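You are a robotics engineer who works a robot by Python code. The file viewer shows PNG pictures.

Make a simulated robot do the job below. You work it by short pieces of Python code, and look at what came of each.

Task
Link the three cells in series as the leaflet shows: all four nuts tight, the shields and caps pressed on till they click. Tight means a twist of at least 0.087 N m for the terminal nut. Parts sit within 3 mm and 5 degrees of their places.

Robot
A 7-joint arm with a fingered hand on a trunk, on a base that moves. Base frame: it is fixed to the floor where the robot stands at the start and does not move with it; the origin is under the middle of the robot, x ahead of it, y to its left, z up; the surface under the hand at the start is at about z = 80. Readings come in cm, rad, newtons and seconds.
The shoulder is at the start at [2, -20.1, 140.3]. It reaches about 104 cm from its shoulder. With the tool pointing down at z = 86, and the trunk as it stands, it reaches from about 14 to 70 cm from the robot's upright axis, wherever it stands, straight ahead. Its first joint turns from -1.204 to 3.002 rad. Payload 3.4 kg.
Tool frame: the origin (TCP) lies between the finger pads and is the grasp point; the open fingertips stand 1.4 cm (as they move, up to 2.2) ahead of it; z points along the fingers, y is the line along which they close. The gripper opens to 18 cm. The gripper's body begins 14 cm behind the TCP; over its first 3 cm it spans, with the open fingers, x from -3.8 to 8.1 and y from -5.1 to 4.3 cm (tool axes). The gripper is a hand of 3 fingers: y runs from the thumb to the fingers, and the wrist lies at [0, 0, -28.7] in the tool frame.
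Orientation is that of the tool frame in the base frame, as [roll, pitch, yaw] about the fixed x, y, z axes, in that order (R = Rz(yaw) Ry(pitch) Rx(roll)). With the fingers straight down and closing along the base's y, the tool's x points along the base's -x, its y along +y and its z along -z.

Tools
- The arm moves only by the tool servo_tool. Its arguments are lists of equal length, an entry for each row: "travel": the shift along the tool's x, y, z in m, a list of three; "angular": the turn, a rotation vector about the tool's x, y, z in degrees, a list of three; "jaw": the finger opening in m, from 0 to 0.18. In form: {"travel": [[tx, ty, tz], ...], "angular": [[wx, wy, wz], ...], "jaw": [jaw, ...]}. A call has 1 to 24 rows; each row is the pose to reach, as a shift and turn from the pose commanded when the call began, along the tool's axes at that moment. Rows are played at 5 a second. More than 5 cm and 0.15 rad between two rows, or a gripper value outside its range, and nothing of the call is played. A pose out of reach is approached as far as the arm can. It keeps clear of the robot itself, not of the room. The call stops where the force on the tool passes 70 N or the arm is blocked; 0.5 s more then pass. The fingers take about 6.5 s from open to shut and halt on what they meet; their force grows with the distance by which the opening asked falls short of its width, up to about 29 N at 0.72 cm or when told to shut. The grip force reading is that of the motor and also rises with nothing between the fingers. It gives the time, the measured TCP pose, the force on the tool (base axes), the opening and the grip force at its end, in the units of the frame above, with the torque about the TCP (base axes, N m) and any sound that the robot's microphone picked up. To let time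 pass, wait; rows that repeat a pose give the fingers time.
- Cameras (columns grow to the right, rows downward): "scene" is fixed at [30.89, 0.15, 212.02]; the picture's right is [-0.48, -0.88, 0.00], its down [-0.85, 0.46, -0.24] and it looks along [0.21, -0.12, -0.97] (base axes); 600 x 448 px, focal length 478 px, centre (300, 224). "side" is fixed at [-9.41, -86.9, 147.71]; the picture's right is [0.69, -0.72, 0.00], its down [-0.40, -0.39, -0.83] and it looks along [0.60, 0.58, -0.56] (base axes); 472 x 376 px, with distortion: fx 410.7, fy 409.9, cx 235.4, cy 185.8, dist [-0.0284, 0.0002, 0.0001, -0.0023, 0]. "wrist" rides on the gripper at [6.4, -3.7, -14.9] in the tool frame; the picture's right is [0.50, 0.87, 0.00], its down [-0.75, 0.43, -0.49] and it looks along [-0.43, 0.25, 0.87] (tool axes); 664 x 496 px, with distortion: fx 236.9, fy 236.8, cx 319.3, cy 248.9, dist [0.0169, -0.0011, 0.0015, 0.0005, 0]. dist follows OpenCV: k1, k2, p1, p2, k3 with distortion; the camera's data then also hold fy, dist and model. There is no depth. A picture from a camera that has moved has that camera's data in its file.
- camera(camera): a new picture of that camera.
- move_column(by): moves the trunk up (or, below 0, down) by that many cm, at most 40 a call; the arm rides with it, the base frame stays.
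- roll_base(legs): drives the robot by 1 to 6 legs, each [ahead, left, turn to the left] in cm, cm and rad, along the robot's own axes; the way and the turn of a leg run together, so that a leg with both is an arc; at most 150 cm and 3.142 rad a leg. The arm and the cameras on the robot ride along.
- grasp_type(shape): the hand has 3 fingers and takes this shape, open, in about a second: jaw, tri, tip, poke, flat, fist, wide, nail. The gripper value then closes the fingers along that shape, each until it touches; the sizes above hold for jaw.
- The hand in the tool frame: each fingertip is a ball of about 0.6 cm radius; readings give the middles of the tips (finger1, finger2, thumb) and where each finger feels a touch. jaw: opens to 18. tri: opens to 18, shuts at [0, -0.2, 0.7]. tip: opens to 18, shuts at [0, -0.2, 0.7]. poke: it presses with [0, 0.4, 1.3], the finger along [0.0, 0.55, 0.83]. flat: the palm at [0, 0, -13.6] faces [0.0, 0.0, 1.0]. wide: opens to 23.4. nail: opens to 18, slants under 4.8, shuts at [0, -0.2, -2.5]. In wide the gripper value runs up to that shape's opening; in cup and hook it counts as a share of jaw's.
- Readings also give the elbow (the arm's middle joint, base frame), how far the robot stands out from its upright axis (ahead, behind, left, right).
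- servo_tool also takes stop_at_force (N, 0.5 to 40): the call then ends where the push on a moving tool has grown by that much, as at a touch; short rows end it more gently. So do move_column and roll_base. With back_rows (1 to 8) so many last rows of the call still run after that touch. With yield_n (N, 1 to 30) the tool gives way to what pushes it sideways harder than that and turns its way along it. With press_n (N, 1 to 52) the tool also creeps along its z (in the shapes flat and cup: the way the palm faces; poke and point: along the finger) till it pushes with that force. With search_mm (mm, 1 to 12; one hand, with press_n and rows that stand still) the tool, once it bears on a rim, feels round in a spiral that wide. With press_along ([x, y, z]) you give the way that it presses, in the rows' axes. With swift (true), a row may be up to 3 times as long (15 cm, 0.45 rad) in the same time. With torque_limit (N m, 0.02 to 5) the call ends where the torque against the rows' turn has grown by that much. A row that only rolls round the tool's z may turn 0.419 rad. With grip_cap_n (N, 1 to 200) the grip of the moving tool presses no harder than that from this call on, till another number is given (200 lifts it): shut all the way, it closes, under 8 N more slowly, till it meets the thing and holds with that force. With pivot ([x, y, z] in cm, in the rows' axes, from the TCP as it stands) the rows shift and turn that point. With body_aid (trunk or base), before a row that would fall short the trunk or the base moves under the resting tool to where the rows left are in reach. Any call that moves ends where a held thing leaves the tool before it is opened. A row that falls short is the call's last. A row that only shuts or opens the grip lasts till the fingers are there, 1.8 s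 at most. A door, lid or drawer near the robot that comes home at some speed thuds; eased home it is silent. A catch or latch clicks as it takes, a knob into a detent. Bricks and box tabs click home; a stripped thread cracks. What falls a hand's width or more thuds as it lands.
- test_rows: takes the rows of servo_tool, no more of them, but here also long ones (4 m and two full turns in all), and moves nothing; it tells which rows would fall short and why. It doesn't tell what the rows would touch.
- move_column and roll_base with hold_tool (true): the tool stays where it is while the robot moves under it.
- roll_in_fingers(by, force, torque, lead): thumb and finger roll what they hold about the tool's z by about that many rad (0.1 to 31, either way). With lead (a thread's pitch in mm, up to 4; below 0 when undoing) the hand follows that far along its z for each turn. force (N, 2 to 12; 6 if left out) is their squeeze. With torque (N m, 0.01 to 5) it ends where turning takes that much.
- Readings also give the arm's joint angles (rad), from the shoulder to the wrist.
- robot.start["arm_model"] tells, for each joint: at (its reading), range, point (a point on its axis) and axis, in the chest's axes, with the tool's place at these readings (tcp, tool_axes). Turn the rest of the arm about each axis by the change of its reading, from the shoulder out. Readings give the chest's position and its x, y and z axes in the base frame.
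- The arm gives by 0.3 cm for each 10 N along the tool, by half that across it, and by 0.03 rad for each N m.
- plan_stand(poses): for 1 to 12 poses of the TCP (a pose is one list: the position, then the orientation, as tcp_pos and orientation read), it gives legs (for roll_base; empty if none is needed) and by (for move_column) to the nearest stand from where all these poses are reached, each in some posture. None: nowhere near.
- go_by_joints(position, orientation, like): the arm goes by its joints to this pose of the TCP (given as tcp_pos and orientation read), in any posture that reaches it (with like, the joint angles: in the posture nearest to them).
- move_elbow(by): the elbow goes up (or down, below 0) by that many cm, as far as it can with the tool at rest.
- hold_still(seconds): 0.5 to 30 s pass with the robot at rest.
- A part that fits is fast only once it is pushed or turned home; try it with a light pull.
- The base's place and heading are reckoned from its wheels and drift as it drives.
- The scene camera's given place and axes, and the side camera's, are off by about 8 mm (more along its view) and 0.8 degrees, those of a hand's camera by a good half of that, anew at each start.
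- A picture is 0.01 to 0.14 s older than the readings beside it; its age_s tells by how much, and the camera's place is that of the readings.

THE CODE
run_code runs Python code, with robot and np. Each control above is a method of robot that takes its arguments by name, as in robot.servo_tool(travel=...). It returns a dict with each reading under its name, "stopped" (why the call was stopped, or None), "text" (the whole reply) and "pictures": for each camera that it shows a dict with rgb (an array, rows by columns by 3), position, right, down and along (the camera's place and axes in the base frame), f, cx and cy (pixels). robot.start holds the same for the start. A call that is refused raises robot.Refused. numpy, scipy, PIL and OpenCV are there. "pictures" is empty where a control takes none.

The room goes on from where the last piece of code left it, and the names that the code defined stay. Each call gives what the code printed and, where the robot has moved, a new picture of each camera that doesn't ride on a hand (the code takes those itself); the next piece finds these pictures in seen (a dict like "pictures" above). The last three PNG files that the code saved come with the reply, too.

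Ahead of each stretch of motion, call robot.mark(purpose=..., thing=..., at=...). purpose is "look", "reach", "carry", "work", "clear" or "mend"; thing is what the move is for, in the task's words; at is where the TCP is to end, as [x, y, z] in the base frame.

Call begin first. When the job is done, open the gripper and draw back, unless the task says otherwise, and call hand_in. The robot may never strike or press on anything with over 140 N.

Request:
begin()

```text
The code runs in /workdir/runs/start0.
time: 0.0
tcp_pos: [30.53, -57.0, 113.82]
orientation: [3.141, 0.001, -3.141]
ft_force: [-0.2, 0.0, -0.4]
torque: [-0.02, 0.01, 0.0]
gripper_width: 18.02
grasp_force: 0.1
shape: jaw
fingertips: [[8.24, 4.79, 0.65], [-8.3, 4.85, 0.73], [0.03, -9.64, 0.74]]
joint angles: [1.491, 1.871, -1.431, 2.183, 1.62, -1.611, -1.257]
elbow: [-6.37, -57.79, 141.57]
trunk travel left (down, up): [-50.8, 3.4]
robot x, y, heading: [0.39, -0.22, -0.002]
stands out: [39.8, 25.7, 23.8, 67.4]
chest position: [0.24, -0.86, 140.16]
chest axes: [[1.0, 0.0, -0.0015], [0.0, 1.0, 0.0064], [0.0015, -0.0064, 1.0]]
at 0 s; pictures: scene, side
```

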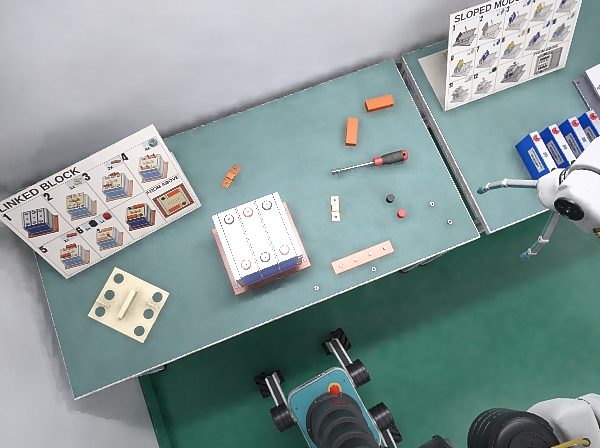

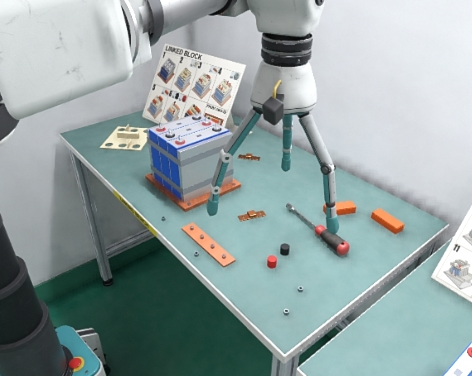

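```python
from PIL import Image
import cv2, os, json
print(robot.start.keys())
print(robot.start['arm_model'])
for k,v in robot.start['pictures'].items():
    print(k,{a:b for a,b in v.items() if a!='rgb'})
def crop(rgb,box,s,name):
    im=Image.fromarray(np.asarray(rgb).astype(np.uint8)).crop(box)
    im=im.resize((int(im.width*s),int(im.height*s)),Image.LANCZOS); im.save(name)
sc=robot.start['pictures']['scene']
crop(sc['rgb'],(0,110,220,290),6,'a.png')
crop(sc['rgb'],(190,70,480,320),4.5,'b.png')
w=robot.camera(camera='wrist')
print(w['text'])
crop(w['pictures']['wrist']['rgb'],(0,0,664,496),2,'c.png')
```

```text
dict_keys(['stopped', 'text', 'time', 'tcp_pos', 'orientation', 'ft_force', 'torque', 'gripper_width', 'grasp_force', 'shape', 'fingertips', 'joint angles', 'elbow', 'trunk travel left (down, up)', 'robot x, y, heading', 'stands out', 'chest position', 'chest axes', 'pictures', 'arm_model'])
{'at': [1.49069, 1.87169, -1.43065, 2.18428, 1.62036, -1.61042, -1.25699], 'range': [[-1.15192, 2.96706], [-0.40143, 2.56563], [-2.56563, 2.56563], [0.03491, 2.51327], [-2.86234, 2.86234], [-2.00713, 2.00713], [-3.00197, 3.00197]], 'point': [[1.9, -11.71, 0.13], [1.9, -19.2, 0.18], [-1.51, -30.22, 0.52], [-6.4, -56.88, 1.53], [5.38, -56.41, 2.15], [30.38, -55.23, 3.14], [30.39, -55.3, -2.36]], 'axis': [[0.0, -1.0, 0.0064], [-0.0793, -0.0064, -0.9968], [-0.2954, -0.9549, 0.0296], [-0.0545, 0.0478, 0.9974], [0.95, 0.3101, 0.037], [0.3099, -0.9507, 0.0129], [0.0016, -0.013, -0.9999]], 'slides': [False, False, False, False, False, False, False], 'tcp': [30.43, -55.6, -25.58], 'tool_axes': [[-1.0, -0.0013, -0.0016], [-0.0013, 0.9999, -0.013], [0.0016, -0.013, -0.9999]]}
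scene {'position': array([3.0890e+01, 1.5000e-01, 2.1202e+02]), 'right': array([-0.4766, -0.8791,  0.    ]), 'down': array([-0.8529,  0.4623, -0.2424]), 'along': array([ 0.2131, -0.1155, -0.9702]), 'f': 477.5, 'cx': 300.0, 'cy': 224.0, 'age_s': 0.105}
wrist {'position': array([ 24.37, -60.95, 128.61]), 'right': array([-5.012e-01,  8.653e-01, -5.000e-04]), 'down': array([0.7537, 0.4368, 0.4912]), 'along': array([ 0.4252,  0.2459, -0.8711]), 'f': 236.9, 'cx': 319.3, 'cy': 248.9, 'fy': 236.8, 'dist': array([ 0.0169, -0.0011,  0.0015,  0.0005,  0.    ]), 'model': 'radial', 'age_s': 0.105}
side {'position': array([ -9.41, -86.9 , 147.71]), 'right': array([ 0.6947, -0.7193,  0.    ]), 'down': array([-0.4006, -0.3869, -0.8305]), 'along': array([ 0.5974,  0.577 , -0.557 ]), 'f': 410.7, 'cx': 235.4, 'cy': 185.8, 'fy': 409.9, 'dist': array([-0.0284,  0.0002,  0.0001, -0.0023,  0.    ]), 'model': 'radial', 'age_s': 0.102}
taken
at 0 s; pictures: a.png, b.png, c.png
```

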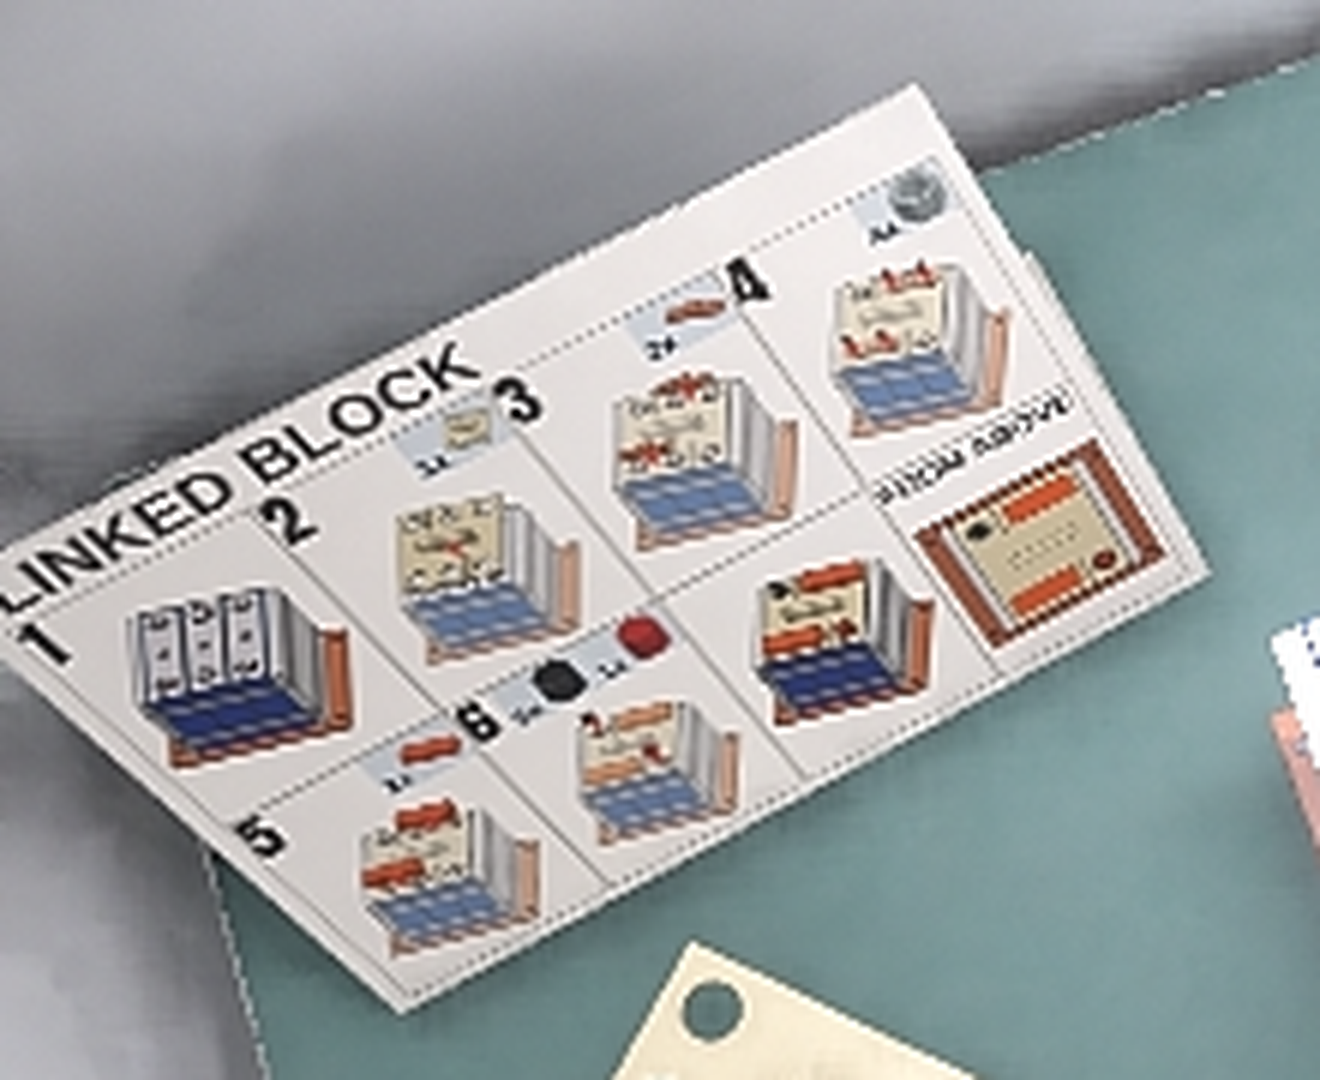

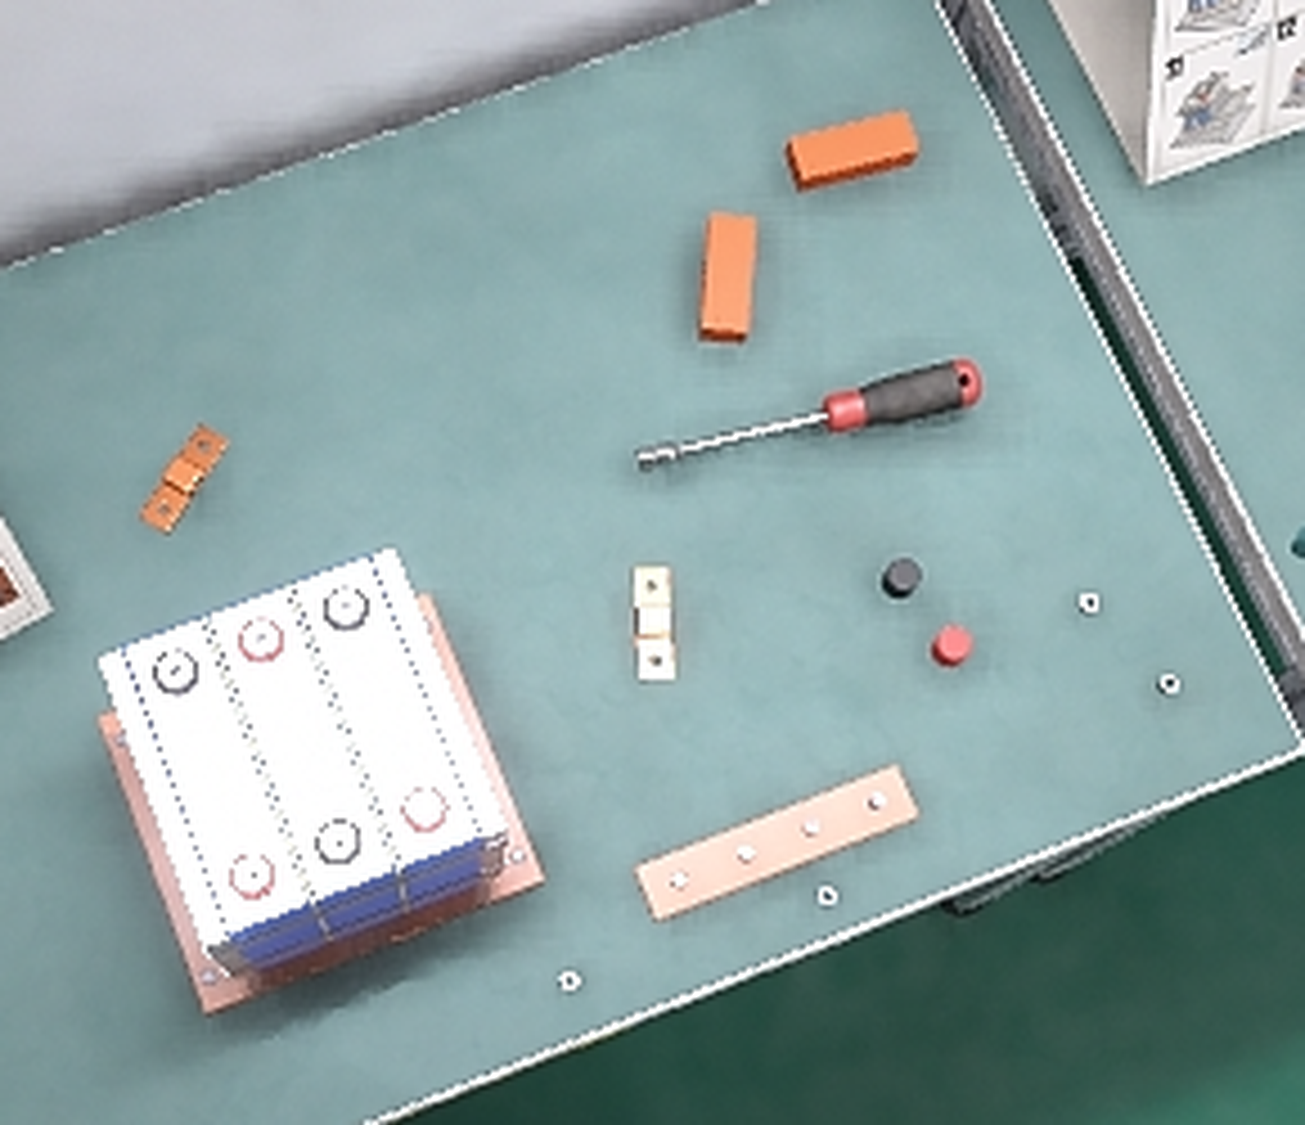

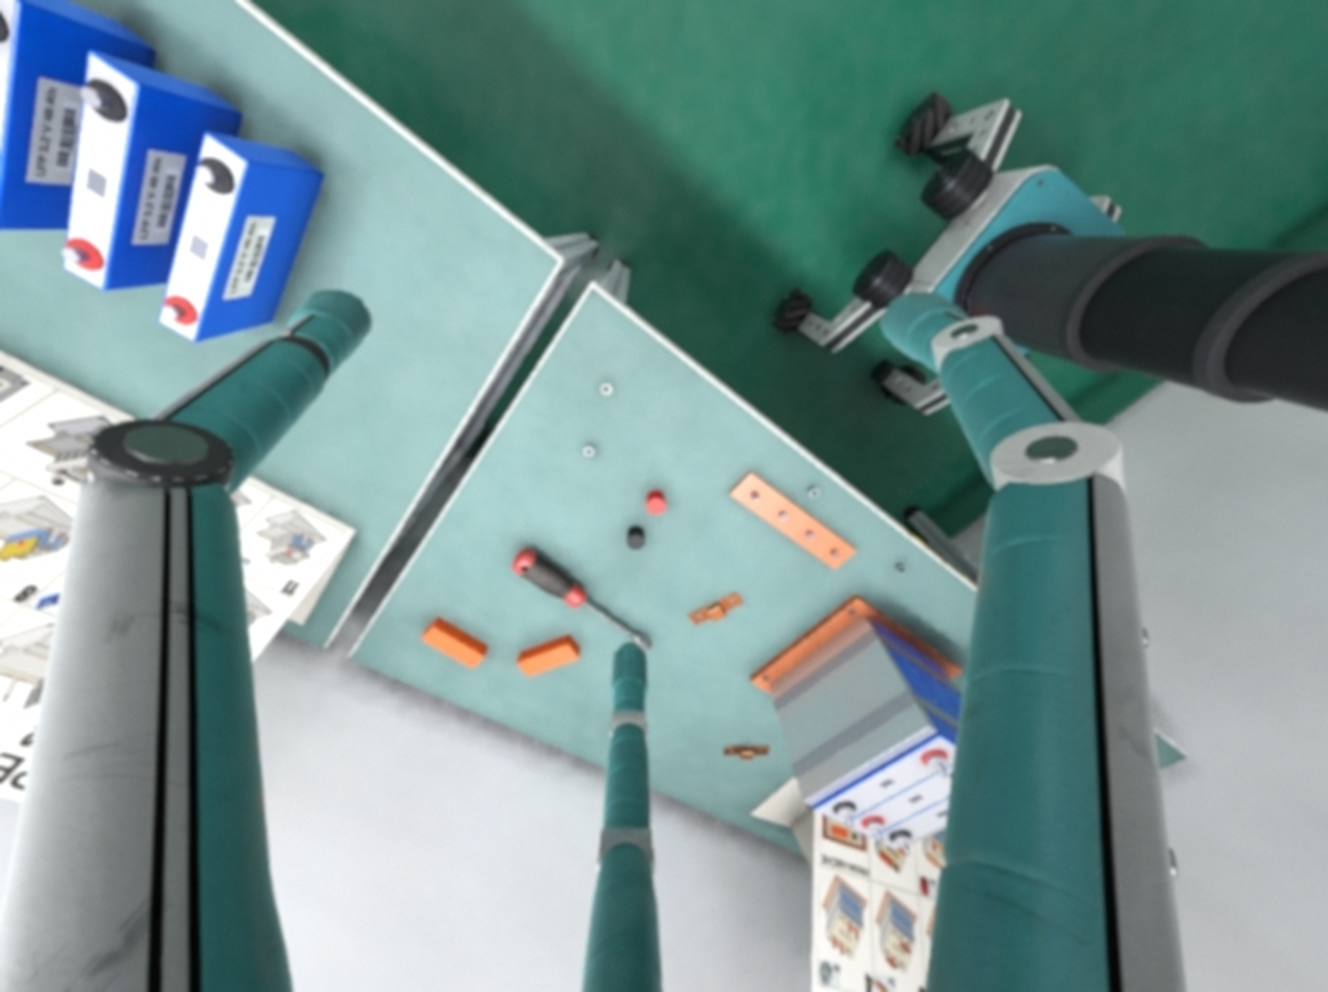

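```python
sd=robot.start['pictures']['side']
crop(sd['rgb'],(90,30,270,220),6,'a.png')
crop(sd['rgb'],(150,140,420,330),5,'b.png')
crop(sc['rgb'],(75,255,185,355),10,'c.png')
```

```text
at 0 s; pictures: a.png, b.png, c.png
```

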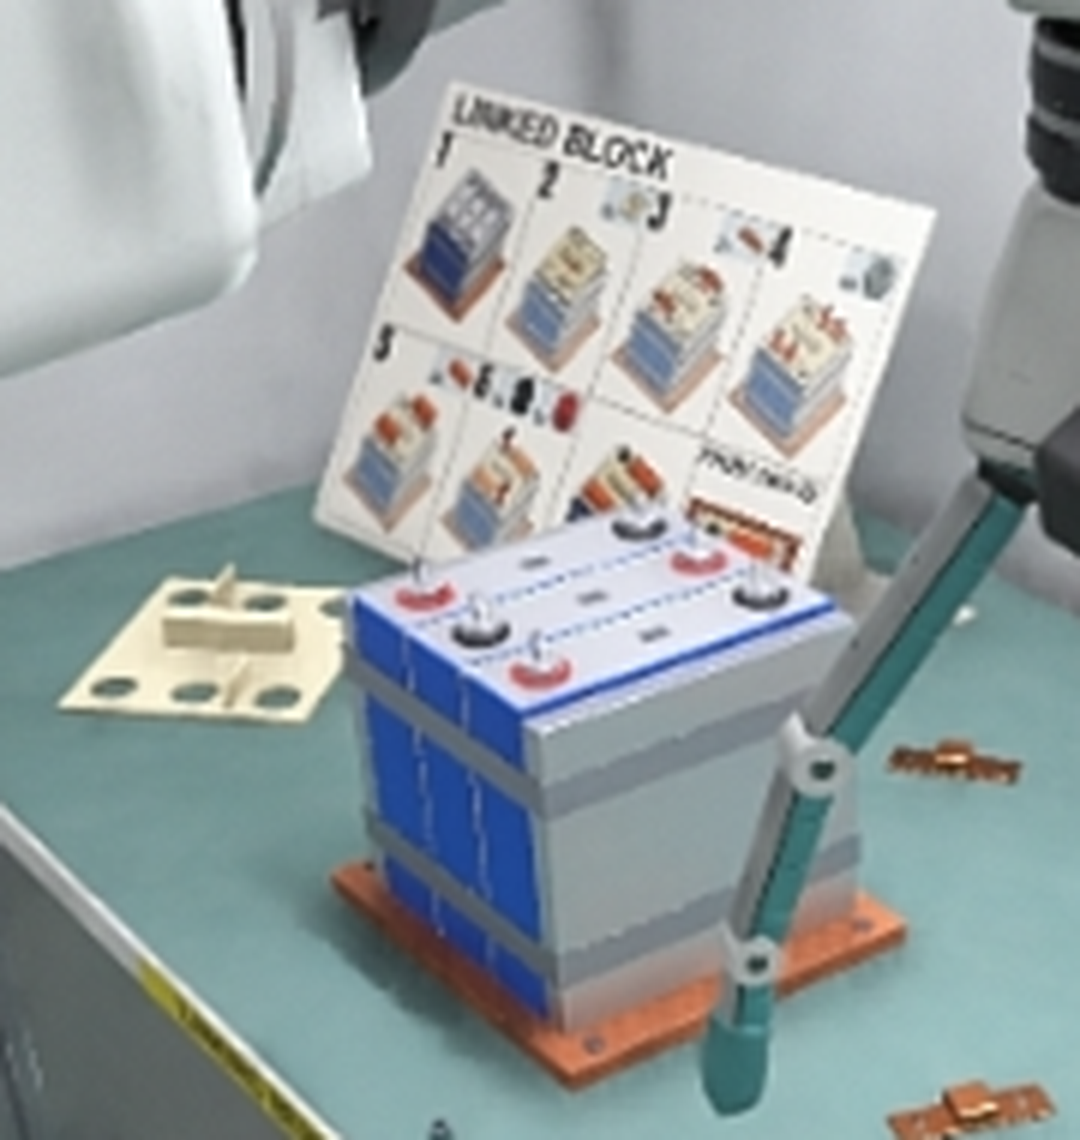

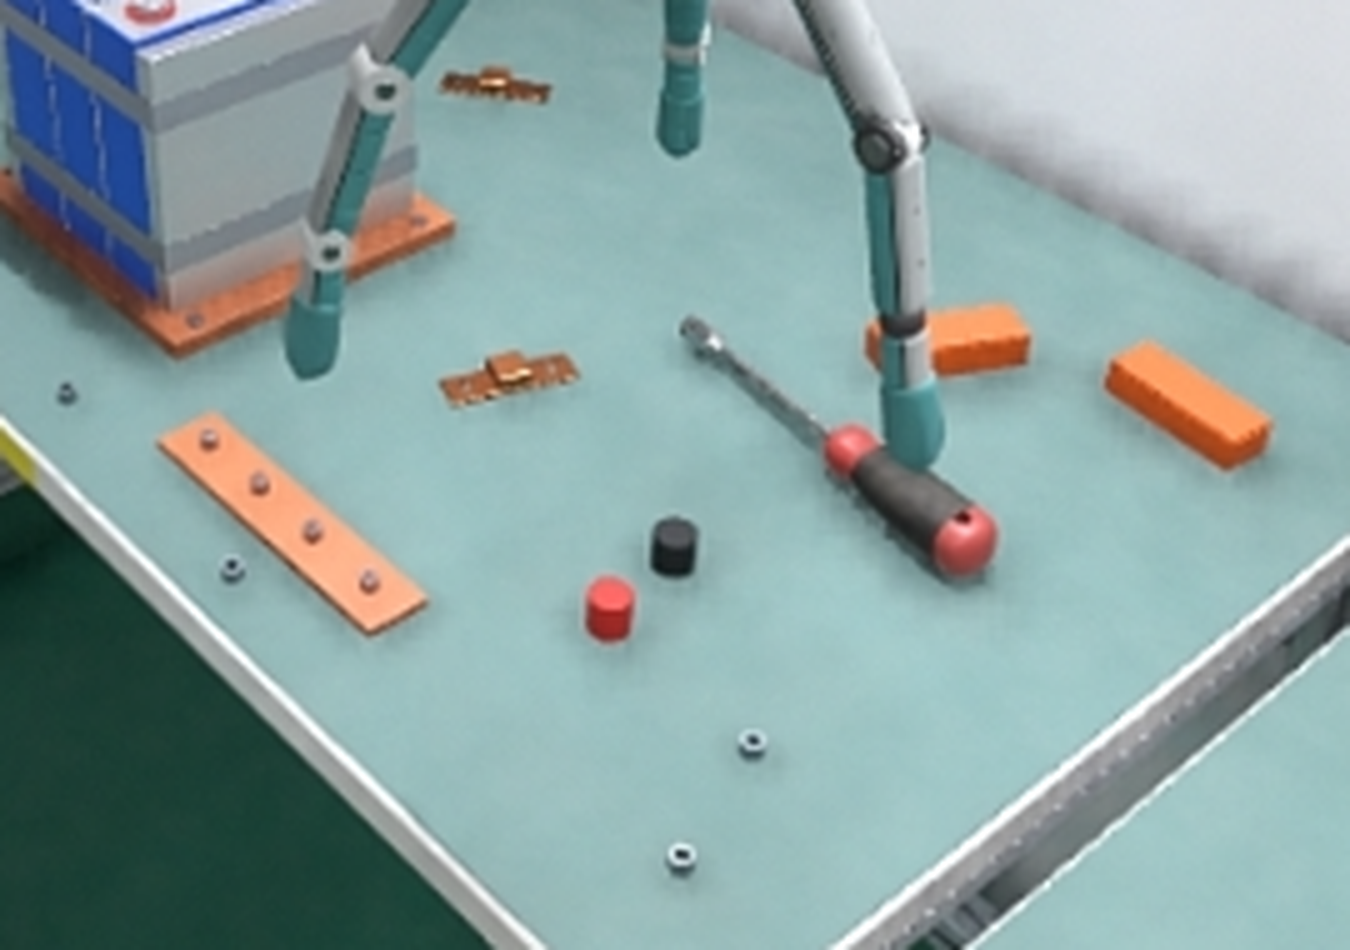

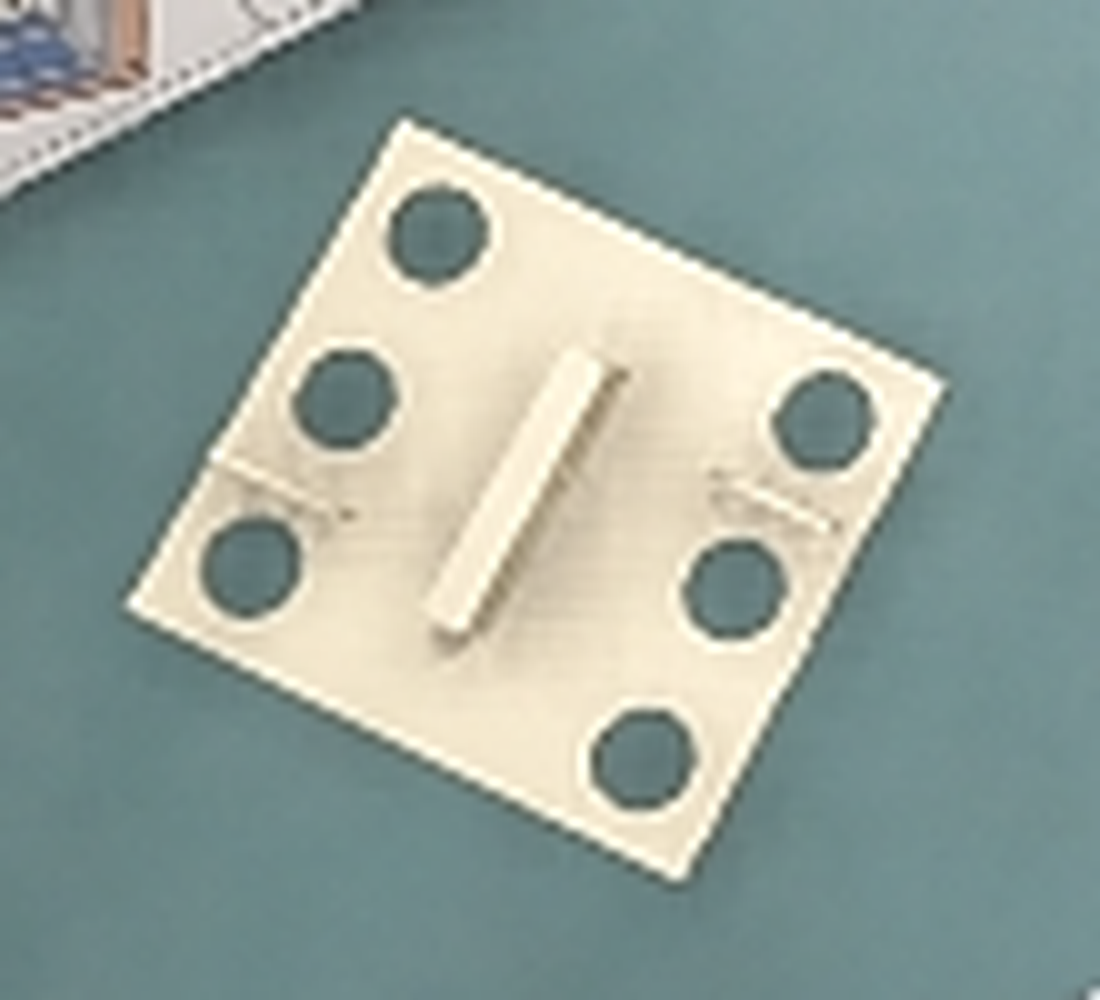

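```python
from scipy.spatial.transform import Rotation as Rot
from scipy.optimize import least_squares
np.set_printoptions(precision=3,suppress=True,linewidth=150)
def camR(c): 
    M=np.array([c['right'],c['down'],c['along']],float).T
    u,s,vt=np.linalg.svd(M); return u@vt
def camK(c): return np.array([[c['f'],0,c['cx']],[0,c.get('fy',c['f']),c['cy']],[0,0,1.]])
def camD(c): return np.array(c.get('dist',np.zeros(5)),float)
def ray(c,uv):
    p=cv2.undistortPoints(np.array([[uv]],float),camK(c),camD(c))[0,0]
    d=camR(c)@np.array([p[0],p[1],1.]); return np.array(c['position'],float),d/np.linalg.norm(d)
def onz(c,uv,z):
    o,d=ray(c,uv); return o+d*(z-o[2])/d[2]
def proj(c,P):
    P=np.atleast_2d(np.array(P,float)); Q=(P-np.array(c['position']))@camR(c)
    uv,_=cv2.projectPoints(Q,np.zeros(3),np.zeros(3),camK(c),camD(c)); return uv[:,0,:]
def tri(obs):
    A=np.zeros((3,3));b=np.zeros(3);rs=[ray(c,uv) for c,uv in obs]
    for o,d in rs:
        M=np.eye(3)-np.outer(d,d);A+=M;b+=M@o
    P=np.linalg.solve(A,b)
    return P,[round(float(np.linalg.norm(np.cross(P-o,d))),2) for o,d in rs]
w0=w['pictures']['wrist']
def un(p,o,s): return (o[0]+p[0]/s-0.5,o[1]+p[1]/s-0.5)
S=lambda p:un(p,(190,70),4.5); D1=lambda p:un(p,(90,30),6); D2=lambda p:un(p,(150,140),5); W=lambda p:un(p,(0,0),2); S2=lambda p:un(p,(75,255),10)
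F={'nutA':(S((569,981)),D2((67,393)),W((899,566))),
'nutB':(S((827,896)),D2((232,570)),W((813,492))),
'nutC':(S((1089,602)),D2((752,743)),W((589,451))),
'nutD':(S((1170,684)),D2((682,857)),W((605,389))),
'capR':(S((953,643)),D2((611,593)),W((656,503))),
'capB':(S((902,575)),D2((674,532)),W((636,538))),
'link1':(S((653,620)),D2((510,362)),W((716,610))),
'link2':(S((183,474)),D2((496,74)),W((746,752))),
'p1':(S((679,880)),D2((209,437)),W((835,552))),
'p4':(S((876,802)),D2((369,580)),W((754,495))),
'tNL':(S((252,876)),D1((425,594)),None),
'tNM':(S((338,842)),D1((481,629)),None),
'tNR':(S((424,809)),D1((541,668)),W((935,757))),
'tFL':(S((175,671)),D1((639,524)),W((900,838))),
'tFM':(S((261,639)),D1((699,556)),W((873,823))),
'tFR':(S((346,607)),D1((762,590)),W((845,808))),
'h1':(S2((643,759)),D1((280,697)),None),
'baseNR':(S((545,881)),D1((575,1072)),W((857,597))),
'tabcorner':(S((1305,745)),(285,358),W((592,285))),
}
for k,(a,b,c) in F.items():
    ob=[(sc,a),(sd,b)]+([(w0,c)] if c else [])
    print(k,*tri(ob), tri(ob[:2])[0], tri([ob[0],ob[2]])[0] if c else '')
for p in [(438,235),(345,400),(250,567),(824,420),(735,589),(643,759),(403,118),(946,383),(680,882),(126,605)]:
    print(onz(sc,S2(p),80.2))
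```

```text
nutA [ 41.375 -10.762  76.997] [0.86, 0.56, 0.36] [ 41.546 -10.737  77.089] [ 41.598 -10.95   76.97 ]
nutB [ 38.411 -27.833  76.687] [0.74, 0.57, 0.41] [ 38.561 -27.73   76.885] [ 38.628 -28.027  76.403]
nutC [ 47.419 -53.585  76.174] [0.4, 0.93, 1.13] [ 47.397 -52.929  76.531] [ 48.166 -54.358  73.809]
nutD [ 40.007 -55.357  76.159] [0.59, 0.97, 1.29] [ 40.164 -54.611  76.471] [ 40.684 -56.349  72.75 ]
capR [ 49.051 -43.568  77.665] [0.34, 0.84, 0.91] [ 49.033 -43.089  78.209] [ 49.57  -43.999  76.022]
capB [ 54.678 -43.066  77.673] [0.26, 0.87, 0.94] [ 54.549 -42.565  78.214] [ 55.281 -43.514  76.177]
link1 [ 59.867 -27.151  77.268] [0.23, 0.7, 0.6] [ 59.682 -26.908  77.769] [ 60.257 -27.385  76.53 ]
link2 [83.412 -4.659 77.753] [0.15, 0.73, 0.59] [83.073 -4.504 77.996] [83.791 -4.869 77.539]
p1 [ 43.739 -19.957  77.531] [0.69, 0.53, 0.4] [ 43.864 -19.884  77.78 ] [ 43.949 -20.125  77.238]
p4 [ 42.288 -33.726  76.958] [0.54, 0.7, 0.58] [ 42.339 -33.48   77.382] [ 42.579 -33.979  76.128]
tNL [53.432  3.202 95.559] [0.53, 0.53] [53.432  3.202 95.559] 
tNM [52.864 -1.801 95.635] [0.52, 0.52] [52.864 -1.801 95.635] 
tNR [52.249 -6.818 95.879] [0.46, 0.55, 0.23] [52.281 -6.827 95.618] [52.397 -6.97  96.228]
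tFL [65.915  1.667 96.057] [0.29, 0.8, 0.55] [65.823  1.761 95.662] [66.095  1.438 96.52 ]
tFM [65.315 -3.399 96.007] [0.27, 0.69, 0.45] [65.213 -3.328 95.727] [65.489 -3.596 96.363]
tFR [64.722 -8.453 95.983] [0.26, 0.62, 0.38] [64.618 -8.394 95.773] [64.89  -8.629 96.269]
h1 [59.077 36.265 74.616] [4.05, 4.05] [59.077 36.265 74.616] 
baseNR [ 47.845 -12.505  77.757] [0.53, 0.41, 0.25] [ 47.918 -12.481  77.918] [ 48.01  -12.633  77.625]
tabcorner [ 31.912 -61.598  74.609] [1.06, 0.89, 1.48] [ 32.464 -60.862  74.46 ] [ 32.336 -63.166  69.627]
[70.266 36.    80.2  ]
[67.293 40.038 80.2  ]
[64.344 44.079 80.2  ]
[60.53  28.707 80.2  ]
[57.514 32.717 80.2  ]
[54.563 36.741 80.2  ]
[73.744 35.565 80.2  ]
[59.855 25.345 80.2  ]
[51.137 37.172 80.2  ]
[65.006 47.434 80.2  ]
at 0 s; pictures: none, as the robot has not moved
```

```python
for n,p,z in [('sh1a',S((733,214)),78),('sh1b',S((724,332)),78),('sh2a',S((795,160)),78),('sh2b',S((912,130)),78),('l1a',S((652,585)),76.5),('l1b',S((656,660)),76.5),('l2a',S((205,446)),77),('l2b',S((163,511)),77),('hA',S2((590,353)),79),('hB',S2((445,628)),79),
  ('edge1',(76,398),76),('edge2',(480,236),76),('edge3',(395,59),76),('leafBL',(67,278),77),('leafBR',(201,206),77),('drv1',S((640,460)),77),('drv2',S((982,382)),77.5)]:
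    print(n,onz(sc,p,z))
print('leaf TR',tri([(sc,(152,124)),(sd,D1((937,210)))]))
def pose(p,yaw): return list(p)+[np.pi,0,yaw]
P={'plate':(63,37,79),'l1':(60,-27,76),'l2':(83.4,-4.6,76),'nA':(41.4,-10.8,75),'nB':(38.4,-27.8,75),'nC':(47.4,-53.5,75),'nD':(40,-55.3,75),'sh1':(78,-42,78),'sh2':(82,-55,78),'tNL':(53.4,3.2,105),'tFR':(64.7,-8.4,105)}
for k,p in P.items():
    print(k,robot.plan_stand(poses=[pose(p,-np.pi)])['text'])
print(robot.plan_stand(poses=[pose(p,-np.pi) for p in P.values()]))
print(robot.plan_stand(poses=[pose(p,-np.pi) for k,p in P.items() if k!='plate']))
```

```text
sh1a [ 82.374 -46.02   78.   ]
sh1b [ 75.169 -41.165  78.   ]
sh2a [ 83.851 -51.777  78.   ]
sh2b [ 81.972 -60.004  78.   ]
l1a [ 62.38  -28.511  76.5  ]
l1b [ 57.804 -26.226  76.5  ]
l2a [84.903 -6.956 77.   ]
l2b [82.141 -2.468 77.   ]
hA [65.583 33.915 79.   ]
hB [60.577 40.423 79.   ]
edge1 [47.064 59.952 76.   ]
edge2 [ 32.564 -60.499  76.   ]
edge3 [ 94.266 -68.931  76.   ]
leafBL [78.152 49.653 77.   ]
leafBR [79.228  7.08  77.   ]
drv1 [ 70.212 -31.978  77.   ]
drv2 [ 63.976 -54.71   77.5  ]
leaf TR (array([ 93.784,   7.396, 104.276]), [0.35, 0.35])
plate legs: [[15.0, 15.0, 0.0]]
by: -30.0
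l1 legs: []
by: -20.0
l2 legs: [[22.5, 7.5, 0.0]]
by: -20.0
nA legs: []
by: 0.0
nB legs: []
by: 0.0
nC legs: []
by: -20.0
nD legs: []
by: -10.0
sh1 legs: [[22.5, -7.5, 0.0]]
by: -10.0
sh2 legs: [[22.5, -15.0, 0.0]]
by: -20.0
tNL legs: []
by: 0.0
tFR legs: [[7.5, 0.0, 0.0]]
by: 0.0
{'stopped': None, 'text': 'legs: [[22.5, 0.0, 0.0], [0.0, 0.0, 0.524]]\nby: -10.0', 'legs': [[22.5, 0.0, 0.0], [0.0, 0.0, 0.524]], 'by': -10.0, 'pictures': {}}
{'stopped': None, 'text': 'legs: [[22.5, -7.5, 0.0], [0.0, 0.0, 0.524]]\nby: -10.0', 'legs': [[22.5, -7.5, 0.0], [0.0, 0.0, 0.524]], 'by': -10.0, 'pictures': {}}
at 0 s; pictures: scene, side
```

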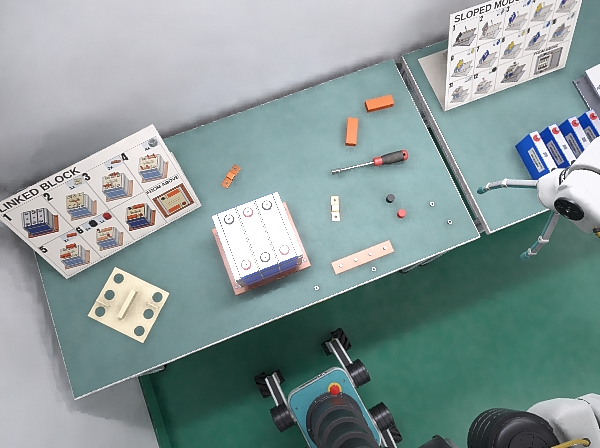

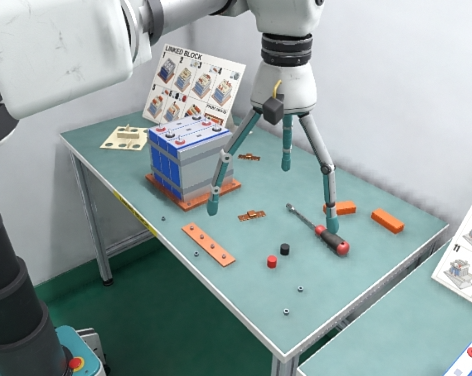

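```python
am=robot.start['arm_model']
AT=np.array(am['at']);PT=np.array(am['point']);AX=np.array(am['axis']);RG=np.array(am['range'])
def fk(q):
    R=np.eye(3);t=np.zeros(3);pts=[]
    for i in range(7):
        pts.append(R@PT[i]+t)
        Ri=Rot.from_rotvec(AX[i]/np.linalg.norm(AX[i])*(q[i]-AT[i])).as_matrix()
        t=t+R@(PT[i]-Ri@PT[i]);R=R@Ri
    return R@np.array(am['tcp'])+t,R@np.array(am['tool_axes']).T,np.array(pts)
def Rdown(phi): return Rot.from_euler('xyz',[np.pi,0,np.radians(phi)]).as_matrix()
def ik(p,R,base,q0=AT):
    Rb=Rot.from_euler('z',base[3]).as_matrix(); pc=Rb.T@(np.array(p)-np.array(base[:3]));Rc=Rb.T@R
    def f(q):
        a,b,_=fk(q);return np.r_[a-pc,30*Rot.from_matrix(b@Rc.T).as_rotvec(),0.1*(q-q0)]
    s=least_squares(f,np.clip(q0,RG[:,0]+.01,RG[:,1]-.01),bounds=(RG[:,0],RG[:,1]))
    return s.x,np.linalg.norm(s.fun[:6]),Rb@fk(s.x)[2][3]+base[:3]
for e in [0.04,0.3,0.5,1,2,2.2,2.4,2.5]:
    q=AT.copy();q[3]=e;pts=fk(q)[2];print(e,np.linalg.norm(pts[5]-pts[1]))
for base in [(13.4,9.8,126,0),(14.4,7.8,128,0)]:
  print(base)
  for k,p,phi in [('plate',(63,37,77),126),('plateup',(63,37,100),126),('place',(59,-2.6,96),83),('placeup',(59,-2.6,104),83),('l1',(60,-27,74),153),('l2',(83.5,-4.7,74),122),('l2up',(83.5,-4.7,100),122),('nA',(41.4,-10.8,74),150),('nAup',(41.4,-10.8,90),150),('nB',(38.4,-27.8,74),150),('nC',(47.4,-53.5,74),150),('nD',(40,-55.3,74),150),('NM',(52.9,-1.8,95),150),('NMup',(52.9,-1.8,100),150),('NR',(52.3,-6.8,98),150),('FR',(64.7,-8.4,95),150)]:
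    print(k,*ik(p,Rdown(phi),base))
print(onz(sc,(265,378),5),onz(sc,(337,336),5))
```

```text
0.04 74.53186028229699
0.3 75.4310920921772
0.5 75.25707658825658
1 71.55645061184691
2 51.32553608412136
2.2 45.55101301388095
2.4 39.32331726625976
2.5 36.05912927879729
(13.4, 9.8, 126, 0)
plate [ 1.141 -0.265 -1.607  1.127  1.163 -1.461  0.792] 0.001512632353592164 [ 48.251   3.674 110.888]
plateup [ 1.588 -0.211 -1.514  1.334  1.576 -1.62   0.917] 0.001281904165042251 [ 52.24    1.795 126.959]
place [ 1.446  0.838 -1.474  2.243  1.51  -1.619  1.521] 0.0015842209149571887 [ 43.238 -35.876 123.182]
placeup [ 1.692  0.837 -1.51   2.226  1.729 -1.634  1.52 ] 0.0015449953939465394 [ 43.229 -35.785 129.96 ]
l1 [ 1.058  1.175 -1.597  1.909  1.204 -1.171 -0.29 ] 0.0007764060424395762 [ 30.769 -43.719 117.609]
l2 [ 1.218  0.3   -1.567  0.932  1.36  -1.288  0.102] 0.0016618084955425682 [ 50.702 -17.775 113.253]
l2up [ 1.569  0.439 -1.496  1.226  1.549 -1.636  0.228] 0.0011001550769102607 [ 51.492 -22.835 126.467]
nA [ 0.753  1.153 -1.636  2.471  0.714 -1.354  0.379] 0.0015316585787642314 [ 27.833 -43.348 112.727]
nAup [ 0.453  0.925 -0.637  2.513  1.287 -2.007  0.209] 6.015791878749107 [ 28.44  -39.102 105.307]
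nB [ 1.015  1.591 -1.949  2.402  0.798 -0.984  0.003] 0.0017728094332737849 [ 16.557 -47.938 124.251]
nC [ 1.13   1.564 -1.783  1.684  1.489 -0.923 -0.901] 0.0004946298848268739 [ 18.101 -47.862 124.357]
nD [ 1.193  1.712 -1.918  1.776  1.468 -0.854 -0.956] 0.0005912036849205787 [ 12.653 -47.916 126.296]
NM [ 1.419  0.879 -1.493  2.427  1.479 -1.612  0.495] 0.0012025227049922544 [ 42.049 -37.001 122.549]
NMup [ 1.567  0.88  -1.478  2.427  1.638 -1.625  0.501] 0.0011890947041995718 [ 42.269 -37.023 126.567]
NR [ 1.5    1.027 -1.474  2.469  1.578 -1.616  0.393] 0.0011341164018719328 [ 37.895 -40.686 125.097]
FR [ 1.446  0.89  -1.489  2.066  1.497 -1.589  0.125] 0.0008191281833756109 [ 41.831 -37.299 123.303]
(14.4, 7.8, 128, 0)
plate [ 1.112 -0.332 -1.636  1.031  1.153 -1.422  0.779] 0.0017005222317422485 [ 47.879   4.086 112.258]
plateup [ 1.546 -0.262 -1.521  1.295  1.533 -1.612  0.928] 0.001320854463224375 [ 52.621   1.663 127.364]
place [ 1.381  0.796 -1.465  2.259  1.45  -1.625  1.575] 0.0016340000510773683 [ 45.054 -36.673 123.183]
placeup [ 1.639  0.8   -1.506  2.256  1.681 -1.622  1.583] 0.00161226101926801 [ 45.323 -36.748 130.546]
l1 [ 1.007  1.148 -1.597  1.925  1.146 -1.153 -0.23 ] 0.0008612519735086366 [ 32.095 -45.225 118.334]
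l2 [ 1.187  0.276 -1.572  0.94   1.334 -1.267  0.141] 0.0016199028647306346 [ 51.447 -18.886 114.067]
l2up [ 1.538  0.434 -1.499  1.279  1.531 -1.613  0.285] 0.0010425174534614604 [ 52.548 -24.661 127.333]
nA [ 0.676  1.085 -1.624  2.442  0.643 -1.377  0.416] 0.0015487230225515235 [ 29.189 -44.036 112.076]
nAup [ 0.432  0.865 -0.73   2.513  1.178 -2.007  0.244] 6.196632011242101 [ 29.62  -39.434 105.217]
nB [ 0.909  1.534 -1.926  2.396  0.692 -0.97   0.105] 0.0019352547204242742 [ 19.107 -49.758 124.824]
nC [ 1.094  1.558 -1.812  1.732  1.432 -0.865 -0.824] 0.0006218530666929324 [ 19.145 -49.846 126.094]
nD [ 1.16   1.703 -1.96   1.821  1.402 -0.788 -0.873] 0.0007629219196095292 [ 13.876 -49.931 128.147]
NM [ 1.358  0.827 -1.5    2.436  1.412 -1.617  0.553] 0.0012612470134792401 [ 44.124 -37.57  122.572]
NMup [ 1.511  0.831 -1.487  2.446  1.575 -1.621  0.566] 0.0012569884737471098 [ 44.574 -37.659 126.932]
NR [ 1.443  0.981 -1.486  2.492  1.512 -1.608  0.46 ] 0.0012090287104083459 [ 40.213 -41.598 125.581]
FR [ 1.402  0.861 -1.495  2.092  1.452 -1.574  0.179] 0.000866788617111498 [ 43.46  -38.515 123.988]
[25.55 19.51  5.  ] [ 26.076 -15.006   5.   ]
at 0 s; pictures: none, as the robot has not moved
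```

```python
from scipy.spatial.transform import Slerp
from scipy.interpolate import PchipInterpolator
import pickle
ST={'r':robot.start}; LOG=[]; PICS=[]
def upd(r,show=True):
    if 'tcp_pos' in r: ST['r']=r
    LOG.append({k:v for k,v in r.items() if k!='pictures'})
    if show: print('\n'.join(l for l in r['text'].split('\n') if not l.startswith(('elbow','trunk','stands','chest','robot x'))),'\n--')
    return r
def cur():
    r=ST['r']; return np.array(r['tcp_pos'],float),Rot.from_euler('xyz',r['orientation']).as_matrix()
def snap(tag=''):
    c=robot.camera(camera='wrist')['pictures']['wrist']; p,R=cur()
    c=dict(c);c.update(tag=tag,p=p,R=R,tips=np.array(ST['r']['fingertips']),base=ST['r']['robot x, y, heading'],shape=ST['r']['shape']);PICS.append(c)
    print('pic',len(PICS)-1,tag); return c
def show(c,name,box=(0,0,664,496),s=2): crop(c['rgb'],box,s,name)
def rows_for(wps,jaw,v=3.5,wv=0.12,nmin=2):
    p0,R0=cur()
    Ps=np.array([p0]+[np.array(w[0],float) for w in wps])
    Rs=[R0]+[Rdown(w[1]) if np.isscalar(w[1]) else w[1] for w in wps]
    seg=[max(np.linalg.norm(Ps[i+1]-Ps[i])/v,Rot.from_matrix(Rs[i].T@Rs[i+1]).magnitude()/wv,1e-3) for i in range(len(wps))]
    s=np.r_[0,np.cumsum(seg)]
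    fp=PchipInterpolator(s,Ps);fr=Slerp(s,Rot.from_matrix(Rs))
    n=max(nmin,int(np.ceil(s[-1]+1.5)))
    while True:
        wgt=np.minimum(1,np.minimum(np.arange(1,n+1),np.arange(n,0,-1))/2.5)
        u=np.minimum(np.cumsum(wgt)/wgt.sum(),1)*s[-1]
        P=fp(u);Rr=fr(u).as_matrix()
        if np.linalg.norm(np.diff(np.vstack([p0,P]),axis=0),axis=1).max()<4.8: break
        n+=1
    return P,Rr
JAW={'v':0.18}
def rel(P,Rr,p0,R0):
    return [(R0.T@(p-p0)/100).tolist() for p in P],[np.degrees(Rot.from_matrix(R0.T@R).as_rotvec()).tolist() for R in Rr]
def go(wps,jaw=None,v=3.5,wv=0.12,nmin=2,test=False,show=True,**kw):
    if jaw is None: jaw=JAW['v']
    P,Rr=rows_for(wps,jaw,v,wv,nmin); p0,R0=cur()
    if test:
        idx=np.unique(np.linspace(0,len(P)-1,min(24,len(P))).astype(int))
        t,a=rel(P[idx],Rr[idx],p0,R0); r=robot.test_rows(travel=t,angular=a,jaw=[jaw]*len(t)); print(len(P),r['text']); return r
    JAW['v']=jaw
    for i in range(0,len(P),24):
        t,a=rel(P[i:i+24],Rr[i:i+24],p0,R0)
        r=robot.servo_tool(travel=t,angular=a,jaw=[jaw]*len(t),**kw)
        upd(r,show and (i+24>=len(P) or bool(r['stopped'])))
        if r['stopped']: print('STOPPED',r['stopped']); break
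        p0,R0=P[min(i+23,len(P)-1)],Rr[min(i+23,len(P)-1)]
    return r
snap('start')
robot.mark(purpose='reach',thing='cover plate',at=[63,37,78])
upd(robot.roll_base(legs=[[13,12,0]]))
print(ST['r']['robot x, y, heading'])
c=snap('standA'); show(c,'a.png')
go([((50,-14,107),160),((55,10,105),143),((62.5,36.5,101),126.4)],test=True)
```

```text
pic 0 start
time: 2.1
tcp_pos: [43.59, -44.64, 113.95]
orientation: [3.141, 0.0, -3.141]
ft_force: [-0.1, 0.8, -0.7]
torque: [-0.02, -0.01, 0.0]
gripper_width: 18.02
grasp_force: 0.1
shape: jaw
fingertips: [[8.24, 4.79, 0.65], [-8.3, 4.85, 0.73], [0.03, -9.64, 0.74]]
joint angles: [1.491, 1.871, -1.429, 2.185, 1.621, -1.611, -1.257] 
--
[13.26, 12.12, -0.002]
pic 1 standA
26 every row is in reach
fingertips at the last pose, as now bent (base frame): [[61.2, 46.1, 100.1], [71.1, 32.7, 100.1], [54.6, 30.8, 100.1]]
at 2 s; pictures: scene, side, a.png
```

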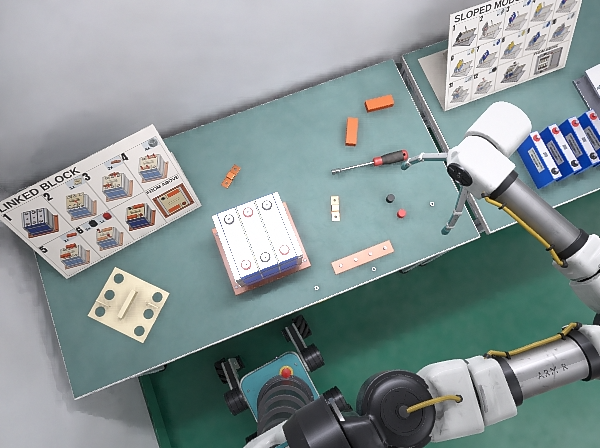

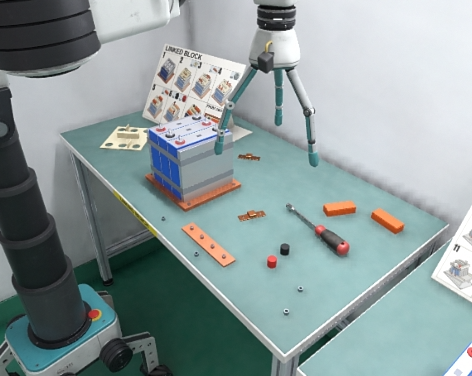

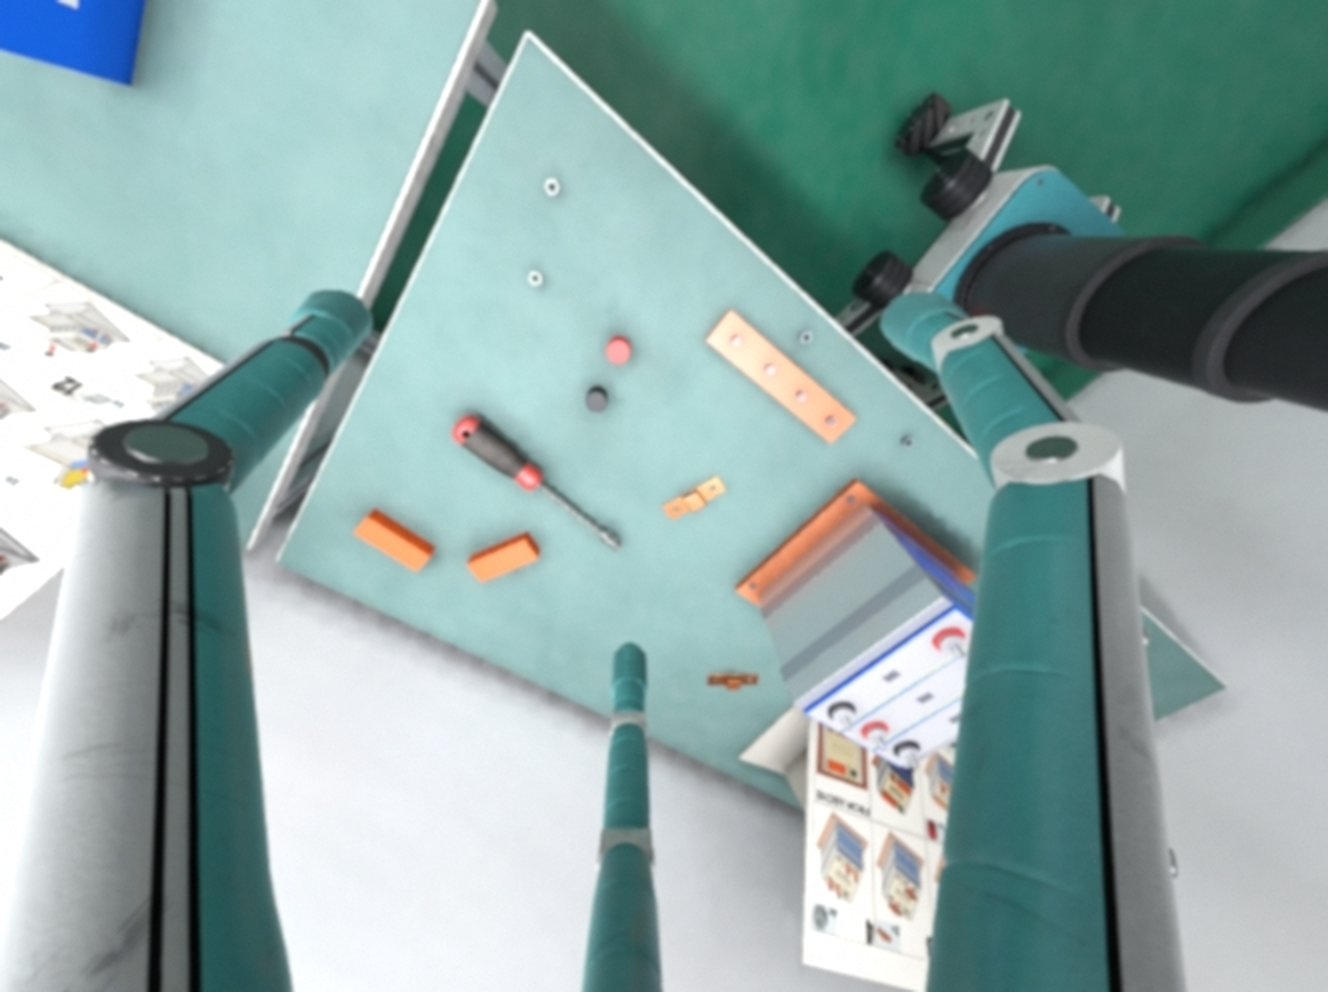

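```python
go([((56,-11,104),160)],jaw=0.15)
c=snap('overblock1'); show(c,'a.png')
go([((60,5,102),147)],jaw=0.12)
c=snap('overblock2'); show(c,'b.png')
go([((62.5,35,99),126.4)],jaw=0.07)
c=snap('overplate'); show(c,'c.png')
```

```text
time: 6.0
tcp_pos: [56.0, -10.85, 103.84]
orientation: [-3.139, -0.001, 2.793]
ft_force: [0.0, 0.1, -0.3]
torque: [-0.01, 0.0, -0.02]
gripper_width: 14.99
grasp_force: 0.1
shape: jaw
fingertips: [[6.98, 3.91, 0.7], [-6.96, 4.0, 0.69], [-0.03, -8.1, 0.84]]
joint angles: [1.34, 1.094, -1.55, 2.334, 1.365, -1.517, 0.023]
joints allow a turn about the tool's z of: [2.967, -2.967] 
--
pic 2 overblock1
time: 7.8
tcp_pos: [59.83, 4.95, 102.11]
orientation: [-3.135, -0.001, 2.567]
ft_force: [0.2, -0.3, -1.2]
torque: [-0.02, 0.0, -0.02]
gripper_width: 11.94
grasp_force: 0.1
shape: jaw
fingertips: [[5.64, 3.37, 0.73], [-5.72, 3.33, 0.68], [-0.01, -6.74, 0.64]]
joint angles: [1.342, 0.66, -1.578, 2.131, 1.339, -1.548, 0.48]
joints allow a turn about the tool's z of: [2.618, -3.491] 
--
pic 3 overblock2
time: 11.2
tcp_pos: [62.66, 35.1, 99.01]
orientation: [3.136, 0.001, 2.209]
ft_force: [-0.3, 0.0, 0.8]
torque: [-0.03, 0.02, 0.0]
gripper_width: 6.92
grasp_force: 0.1
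shape: jaw
fingertips: [[3.59, 2.09, 0.67], [-3.63, 2.09, 0.7], [0.01, -4.1, 0.86]]
joint angles: [1.293, -0.117, -1.592, 1.417, 1.288, -1.539, 0.906]
joints allow a turn about the tool's z of: [2.443, -3.84] 
--
pic 4 overplate
at 11 s; pictures: scene, side, a.png, b.png, c.png
```

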